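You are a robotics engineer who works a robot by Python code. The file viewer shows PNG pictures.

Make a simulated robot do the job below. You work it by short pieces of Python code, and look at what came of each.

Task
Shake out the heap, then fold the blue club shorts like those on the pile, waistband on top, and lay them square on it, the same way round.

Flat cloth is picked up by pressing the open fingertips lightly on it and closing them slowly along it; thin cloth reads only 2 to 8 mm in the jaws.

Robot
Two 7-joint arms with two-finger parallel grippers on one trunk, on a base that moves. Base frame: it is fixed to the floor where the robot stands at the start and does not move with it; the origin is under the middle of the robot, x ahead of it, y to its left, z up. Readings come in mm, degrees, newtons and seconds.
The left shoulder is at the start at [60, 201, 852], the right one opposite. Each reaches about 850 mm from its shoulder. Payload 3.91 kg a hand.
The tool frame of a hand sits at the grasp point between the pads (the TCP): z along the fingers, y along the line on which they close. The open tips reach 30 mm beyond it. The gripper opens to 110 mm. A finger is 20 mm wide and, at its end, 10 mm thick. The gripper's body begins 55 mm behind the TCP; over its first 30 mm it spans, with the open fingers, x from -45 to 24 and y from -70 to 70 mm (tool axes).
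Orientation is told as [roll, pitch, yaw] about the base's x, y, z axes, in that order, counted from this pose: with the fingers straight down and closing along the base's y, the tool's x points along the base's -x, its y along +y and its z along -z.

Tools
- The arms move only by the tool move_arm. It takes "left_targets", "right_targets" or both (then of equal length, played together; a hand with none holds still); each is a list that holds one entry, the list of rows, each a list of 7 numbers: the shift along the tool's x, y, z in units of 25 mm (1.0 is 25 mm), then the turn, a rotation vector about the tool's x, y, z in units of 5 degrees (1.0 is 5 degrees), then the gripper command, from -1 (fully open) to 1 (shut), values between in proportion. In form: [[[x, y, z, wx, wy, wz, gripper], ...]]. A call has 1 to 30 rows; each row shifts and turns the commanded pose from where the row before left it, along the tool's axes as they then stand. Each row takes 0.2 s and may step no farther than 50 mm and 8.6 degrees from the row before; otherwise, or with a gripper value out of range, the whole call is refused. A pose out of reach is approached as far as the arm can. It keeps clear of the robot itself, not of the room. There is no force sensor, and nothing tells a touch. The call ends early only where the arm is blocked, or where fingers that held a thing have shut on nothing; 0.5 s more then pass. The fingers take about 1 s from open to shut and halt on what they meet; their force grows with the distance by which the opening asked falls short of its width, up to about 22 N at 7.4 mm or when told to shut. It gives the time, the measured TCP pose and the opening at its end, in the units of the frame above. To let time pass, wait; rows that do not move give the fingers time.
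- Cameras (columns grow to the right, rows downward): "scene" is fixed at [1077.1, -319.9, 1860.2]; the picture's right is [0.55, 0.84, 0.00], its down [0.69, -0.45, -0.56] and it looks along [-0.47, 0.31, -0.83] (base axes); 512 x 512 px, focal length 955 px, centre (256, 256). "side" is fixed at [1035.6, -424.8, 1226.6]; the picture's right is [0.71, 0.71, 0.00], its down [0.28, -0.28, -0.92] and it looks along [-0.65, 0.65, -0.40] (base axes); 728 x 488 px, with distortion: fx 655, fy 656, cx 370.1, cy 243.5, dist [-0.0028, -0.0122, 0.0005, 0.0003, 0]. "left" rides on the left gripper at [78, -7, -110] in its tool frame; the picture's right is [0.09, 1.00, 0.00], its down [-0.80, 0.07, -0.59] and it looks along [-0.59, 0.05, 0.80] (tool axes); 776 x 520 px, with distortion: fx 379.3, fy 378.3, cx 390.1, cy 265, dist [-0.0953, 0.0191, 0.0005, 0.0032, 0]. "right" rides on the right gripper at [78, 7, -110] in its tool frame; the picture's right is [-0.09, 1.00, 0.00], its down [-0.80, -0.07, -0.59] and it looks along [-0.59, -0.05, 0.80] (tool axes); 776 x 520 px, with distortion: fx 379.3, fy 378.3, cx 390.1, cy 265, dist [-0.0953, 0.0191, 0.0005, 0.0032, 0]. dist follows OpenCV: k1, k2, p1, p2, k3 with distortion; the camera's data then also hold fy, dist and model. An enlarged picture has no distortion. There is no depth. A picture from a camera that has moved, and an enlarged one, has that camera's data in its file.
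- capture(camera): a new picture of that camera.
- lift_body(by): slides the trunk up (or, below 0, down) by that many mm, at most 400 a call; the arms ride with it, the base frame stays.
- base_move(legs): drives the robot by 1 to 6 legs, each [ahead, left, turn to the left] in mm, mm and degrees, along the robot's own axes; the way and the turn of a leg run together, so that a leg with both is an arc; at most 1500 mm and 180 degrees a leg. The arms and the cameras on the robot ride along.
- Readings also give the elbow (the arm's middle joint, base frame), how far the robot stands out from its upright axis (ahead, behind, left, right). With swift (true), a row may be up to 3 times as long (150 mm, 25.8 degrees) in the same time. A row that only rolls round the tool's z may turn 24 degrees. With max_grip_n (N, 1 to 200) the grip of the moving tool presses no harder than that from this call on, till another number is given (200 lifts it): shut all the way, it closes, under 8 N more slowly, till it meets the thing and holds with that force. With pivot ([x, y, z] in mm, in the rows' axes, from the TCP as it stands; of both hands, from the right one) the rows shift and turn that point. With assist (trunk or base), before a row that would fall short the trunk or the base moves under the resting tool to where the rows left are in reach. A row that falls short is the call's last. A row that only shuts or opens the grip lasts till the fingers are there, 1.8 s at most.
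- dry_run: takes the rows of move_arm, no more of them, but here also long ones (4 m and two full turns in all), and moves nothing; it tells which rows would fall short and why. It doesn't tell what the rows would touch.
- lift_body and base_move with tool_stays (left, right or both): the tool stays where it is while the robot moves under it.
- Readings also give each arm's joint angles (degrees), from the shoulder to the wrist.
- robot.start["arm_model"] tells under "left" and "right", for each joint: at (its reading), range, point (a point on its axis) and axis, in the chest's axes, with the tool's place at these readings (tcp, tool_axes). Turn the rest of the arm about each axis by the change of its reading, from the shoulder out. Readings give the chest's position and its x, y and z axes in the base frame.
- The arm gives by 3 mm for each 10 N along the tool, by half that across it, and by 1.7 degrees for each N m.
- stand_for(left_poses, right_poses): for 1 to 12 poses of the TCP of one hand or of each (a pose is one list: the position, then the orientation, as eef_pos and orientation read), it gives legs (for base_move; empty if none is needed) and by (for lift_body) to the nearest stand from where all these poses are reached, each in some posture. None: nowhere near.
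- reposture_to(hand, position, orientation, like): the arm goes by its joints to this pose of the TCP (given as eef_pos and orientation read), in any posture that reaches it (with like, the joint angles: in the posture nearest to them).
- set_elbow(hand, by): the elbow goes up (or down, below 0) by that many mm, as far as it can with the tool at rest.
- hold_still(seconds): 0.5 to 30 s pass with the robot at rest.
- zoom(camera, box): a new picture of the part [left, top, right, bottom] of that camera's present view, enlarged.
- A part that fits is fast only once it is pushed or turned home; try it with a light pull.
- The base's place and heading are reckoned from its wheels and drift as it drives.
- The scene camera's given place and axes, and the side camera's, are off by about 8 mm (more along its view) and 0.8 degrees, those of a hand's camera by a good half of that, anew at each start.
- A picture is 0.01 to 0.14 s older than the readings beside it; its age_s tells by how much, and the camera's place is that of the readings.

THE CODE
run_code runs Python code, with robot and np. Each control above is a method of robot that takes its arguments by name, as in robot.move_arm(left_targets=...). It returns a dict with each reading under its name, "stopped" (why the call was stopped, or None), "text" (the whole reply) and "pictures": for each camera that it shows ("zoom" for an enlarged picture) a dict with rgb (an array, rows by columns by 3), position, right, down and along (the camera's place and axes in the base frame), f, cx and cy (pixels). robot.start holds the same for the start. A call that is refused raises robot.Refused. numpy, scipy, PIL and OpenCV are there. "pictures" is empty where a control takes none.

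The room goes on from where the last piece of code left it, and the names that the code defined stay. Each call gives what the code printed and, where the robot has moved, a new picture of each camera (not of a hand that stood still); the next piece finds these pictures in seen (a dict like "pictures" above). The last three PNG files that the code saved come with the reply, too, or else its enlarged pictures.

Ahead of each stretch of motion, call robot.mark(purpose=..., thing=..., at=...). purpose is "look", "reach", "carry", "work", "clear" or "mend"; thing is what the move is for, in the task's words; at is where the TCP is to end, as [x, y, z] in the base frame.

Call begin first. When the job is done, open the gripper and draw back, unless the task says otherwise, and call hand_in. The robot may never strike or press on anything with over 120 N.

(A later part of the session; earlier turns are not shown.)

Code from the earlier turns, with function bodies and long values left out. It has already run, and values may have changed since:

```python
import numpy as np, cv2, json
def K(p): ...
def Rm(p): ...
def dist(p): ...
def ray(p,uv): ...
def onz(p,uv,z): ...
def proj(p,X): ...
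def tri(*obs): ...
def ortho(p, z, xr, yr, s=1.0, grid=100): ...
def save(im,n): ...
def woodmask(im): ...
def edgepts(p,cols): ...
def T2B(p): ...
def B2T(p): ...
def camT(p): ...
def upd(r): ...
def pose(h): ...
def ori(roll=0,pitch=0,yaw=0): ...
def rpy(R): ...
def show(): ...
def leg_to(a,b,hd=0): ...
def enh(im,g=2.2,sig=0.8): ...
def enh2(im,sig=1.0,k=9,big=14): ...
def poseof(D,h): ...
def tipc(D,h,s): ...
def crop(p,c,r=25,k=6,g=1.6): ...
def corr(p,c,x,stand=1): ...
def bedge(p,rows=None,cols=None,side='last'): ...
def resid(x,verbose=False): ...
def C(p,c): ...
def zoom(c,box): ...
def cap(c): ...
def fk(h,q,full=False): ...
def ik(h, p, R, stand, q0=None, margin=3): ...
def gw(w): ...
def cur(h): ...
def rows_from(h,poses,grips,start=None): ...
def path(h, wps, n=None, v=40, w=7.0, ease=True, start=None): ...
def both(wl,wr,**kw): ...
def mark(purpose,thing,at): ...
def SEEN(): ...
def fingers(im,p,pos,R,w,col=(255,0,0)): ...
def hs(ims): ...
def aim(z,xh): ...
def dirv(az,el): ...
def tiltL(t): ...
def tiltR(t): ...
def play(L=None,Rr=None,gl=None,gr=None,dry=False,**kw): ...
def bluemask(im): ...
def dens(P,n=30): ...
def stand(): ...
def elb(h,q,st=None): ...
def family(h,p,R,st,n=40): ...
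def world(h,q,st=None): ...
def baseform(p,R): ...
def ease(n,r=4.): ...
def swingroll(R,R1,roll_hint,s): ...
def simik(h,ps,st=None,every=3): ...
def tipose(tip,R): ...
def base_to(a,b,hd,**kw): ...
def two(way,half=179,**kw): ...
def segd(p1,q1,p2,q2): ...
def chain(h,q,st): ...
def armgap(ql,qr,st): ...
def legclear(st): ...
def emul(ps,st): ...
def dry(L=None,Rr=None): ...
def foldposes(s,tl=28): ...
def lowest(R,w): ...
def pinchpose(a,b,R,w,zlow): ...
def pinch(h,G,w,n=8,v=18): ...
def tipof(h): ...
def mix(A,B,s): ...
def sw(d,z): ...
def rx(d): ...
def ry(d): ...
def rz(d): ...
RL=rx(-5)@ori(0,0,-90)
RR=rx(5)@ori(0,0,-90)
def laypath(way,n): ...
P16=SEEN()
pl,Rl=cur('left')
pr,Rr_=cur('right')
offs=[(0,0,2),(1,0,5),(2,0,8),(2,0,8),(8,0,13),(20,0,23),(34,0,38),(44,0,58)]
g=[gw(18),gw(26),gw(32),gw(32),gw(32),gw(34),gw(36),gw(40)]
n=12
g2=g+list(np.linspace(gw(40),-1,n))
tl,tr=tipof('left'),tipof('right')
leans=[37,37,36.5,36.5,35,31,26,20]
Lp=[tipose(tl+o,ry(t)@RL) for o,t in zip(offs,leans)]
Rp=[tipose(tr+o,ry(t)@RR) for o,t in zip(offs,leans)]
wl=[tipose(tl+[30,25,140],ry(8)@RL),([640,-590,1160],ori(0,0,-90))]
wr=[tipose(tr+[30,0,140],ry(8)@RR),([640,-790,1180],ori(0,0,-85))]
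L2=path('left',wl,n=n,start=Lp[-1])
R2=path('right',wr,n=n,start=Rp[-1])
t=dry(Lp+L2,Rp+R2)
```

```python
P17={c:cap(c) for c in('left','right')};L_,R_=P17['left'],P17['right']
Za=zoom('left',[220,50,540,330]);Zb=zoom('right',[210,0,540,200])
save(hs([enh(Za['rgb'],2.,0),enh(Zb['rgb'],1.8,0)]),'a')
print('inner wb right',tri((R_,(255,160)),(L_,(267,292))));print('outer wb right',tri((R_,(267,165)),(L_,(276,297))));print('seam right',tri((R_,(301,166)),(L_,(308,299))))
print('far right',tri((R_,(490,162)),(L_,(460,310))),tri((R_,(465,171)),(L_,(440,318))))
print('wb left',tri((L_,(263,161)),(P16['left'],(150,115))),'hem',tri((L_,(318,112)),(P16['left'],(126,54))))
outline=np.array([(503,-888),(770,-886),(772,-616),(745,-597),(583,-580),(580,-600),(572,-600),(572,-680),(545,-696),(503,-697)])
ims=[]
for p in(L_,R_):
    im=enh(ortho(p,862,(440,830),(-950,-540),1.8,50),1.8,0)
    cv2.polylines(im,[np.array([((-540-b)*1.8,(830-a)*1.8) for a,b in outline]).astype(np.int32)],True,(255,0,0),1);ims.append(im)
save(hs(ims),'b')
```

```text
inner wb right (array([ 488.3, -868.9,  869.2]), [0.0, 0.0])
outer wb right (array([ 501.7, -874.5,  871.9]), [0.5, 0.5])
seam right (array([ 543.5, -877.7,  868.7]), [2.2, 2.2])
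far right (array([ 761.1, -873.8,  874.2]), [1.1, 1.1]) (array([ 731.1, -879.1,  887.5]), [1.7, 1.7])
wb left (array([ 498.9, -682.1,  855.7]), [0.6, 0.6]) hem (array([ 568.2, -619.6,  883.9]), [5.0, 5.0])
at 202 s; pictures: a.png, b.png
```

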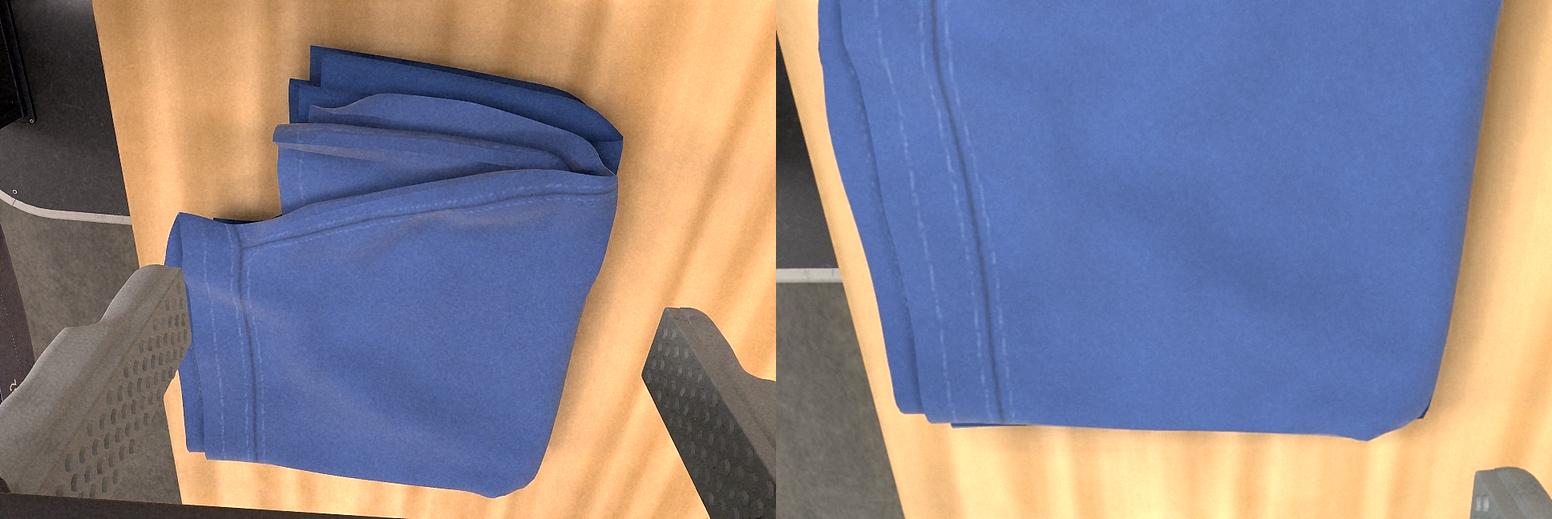

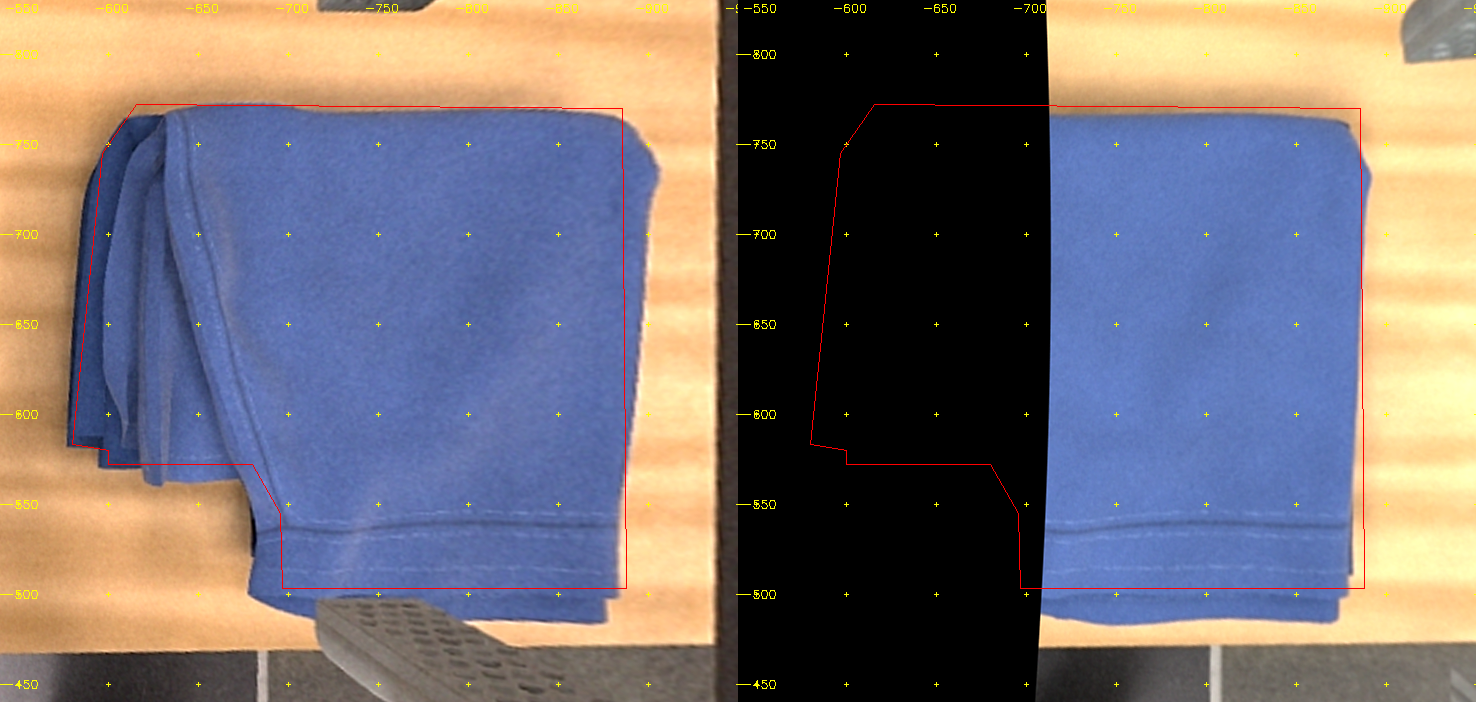

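```python
upd(robot.hold_still(seconds=2))
for c in('left','right'):
    q=cap(c);m0=bluemask(cv2.GaussianBlur(P17[c]['rgb'],(0,0),1.2))[:325,220:530];m1=bluemask(cv2.GaussianBlur(q['rgb'],(0,0),1.2))[:325,220:530];print(c,m0.sum(),(m0^m1).sum())
show();Za=zoom('left',[220,50,540,330])
```

```text
left 45556 200
right 43949 58
left [ 640.6 -590.5 1159.5] [  0.   0. -90.] w 109.8 q [-4.9, 19.8, 24.0, 92.0, -25.9, 80.8, -55.1] elb [ 385. -414. 1415.]
right [ 640.9 -789.7 1179.6] [  0.    0.  -85.1] w 110.0 q [10.0, 34.2, 61.5, 86.3, 137.8, -93.9, -40.2] elb [  458. -1044.  1364.]
robot [ 213.1 -717.8] 0.12 chest z 1112.7 t 204.1 stopped None
at 204 s; pictures: scene, side, 268_zoom.png
```

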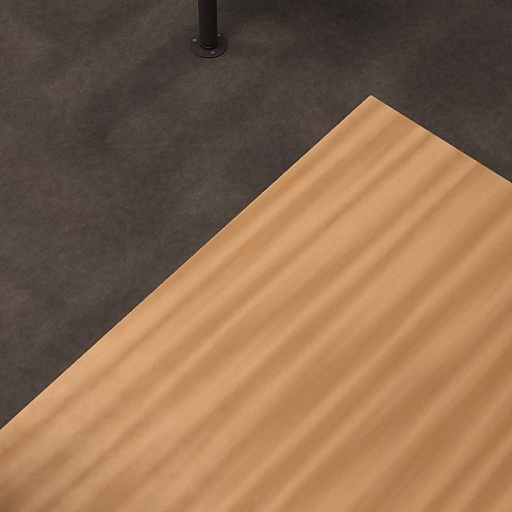

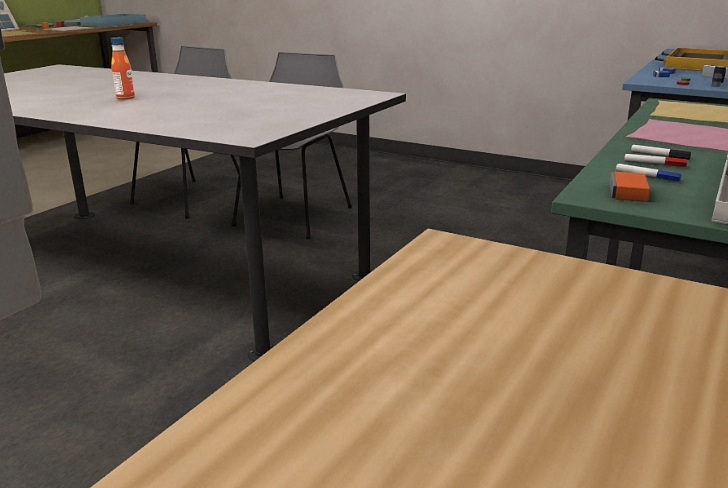

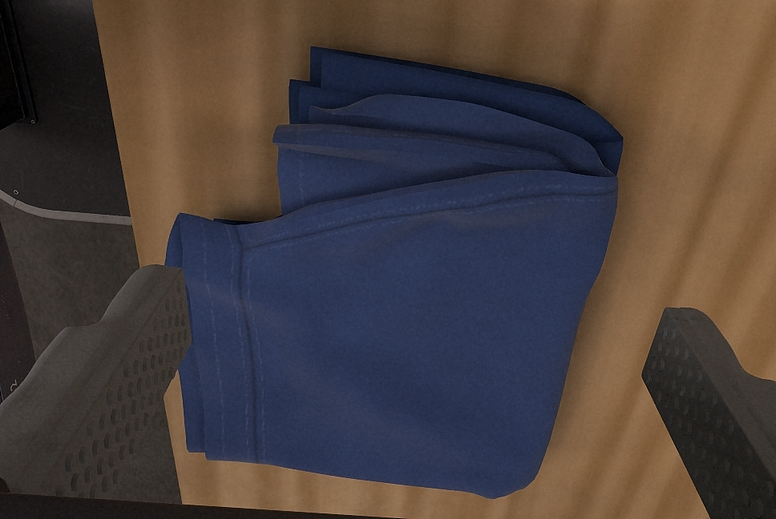

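Request:
hand_in()

```text
Handed in.
```

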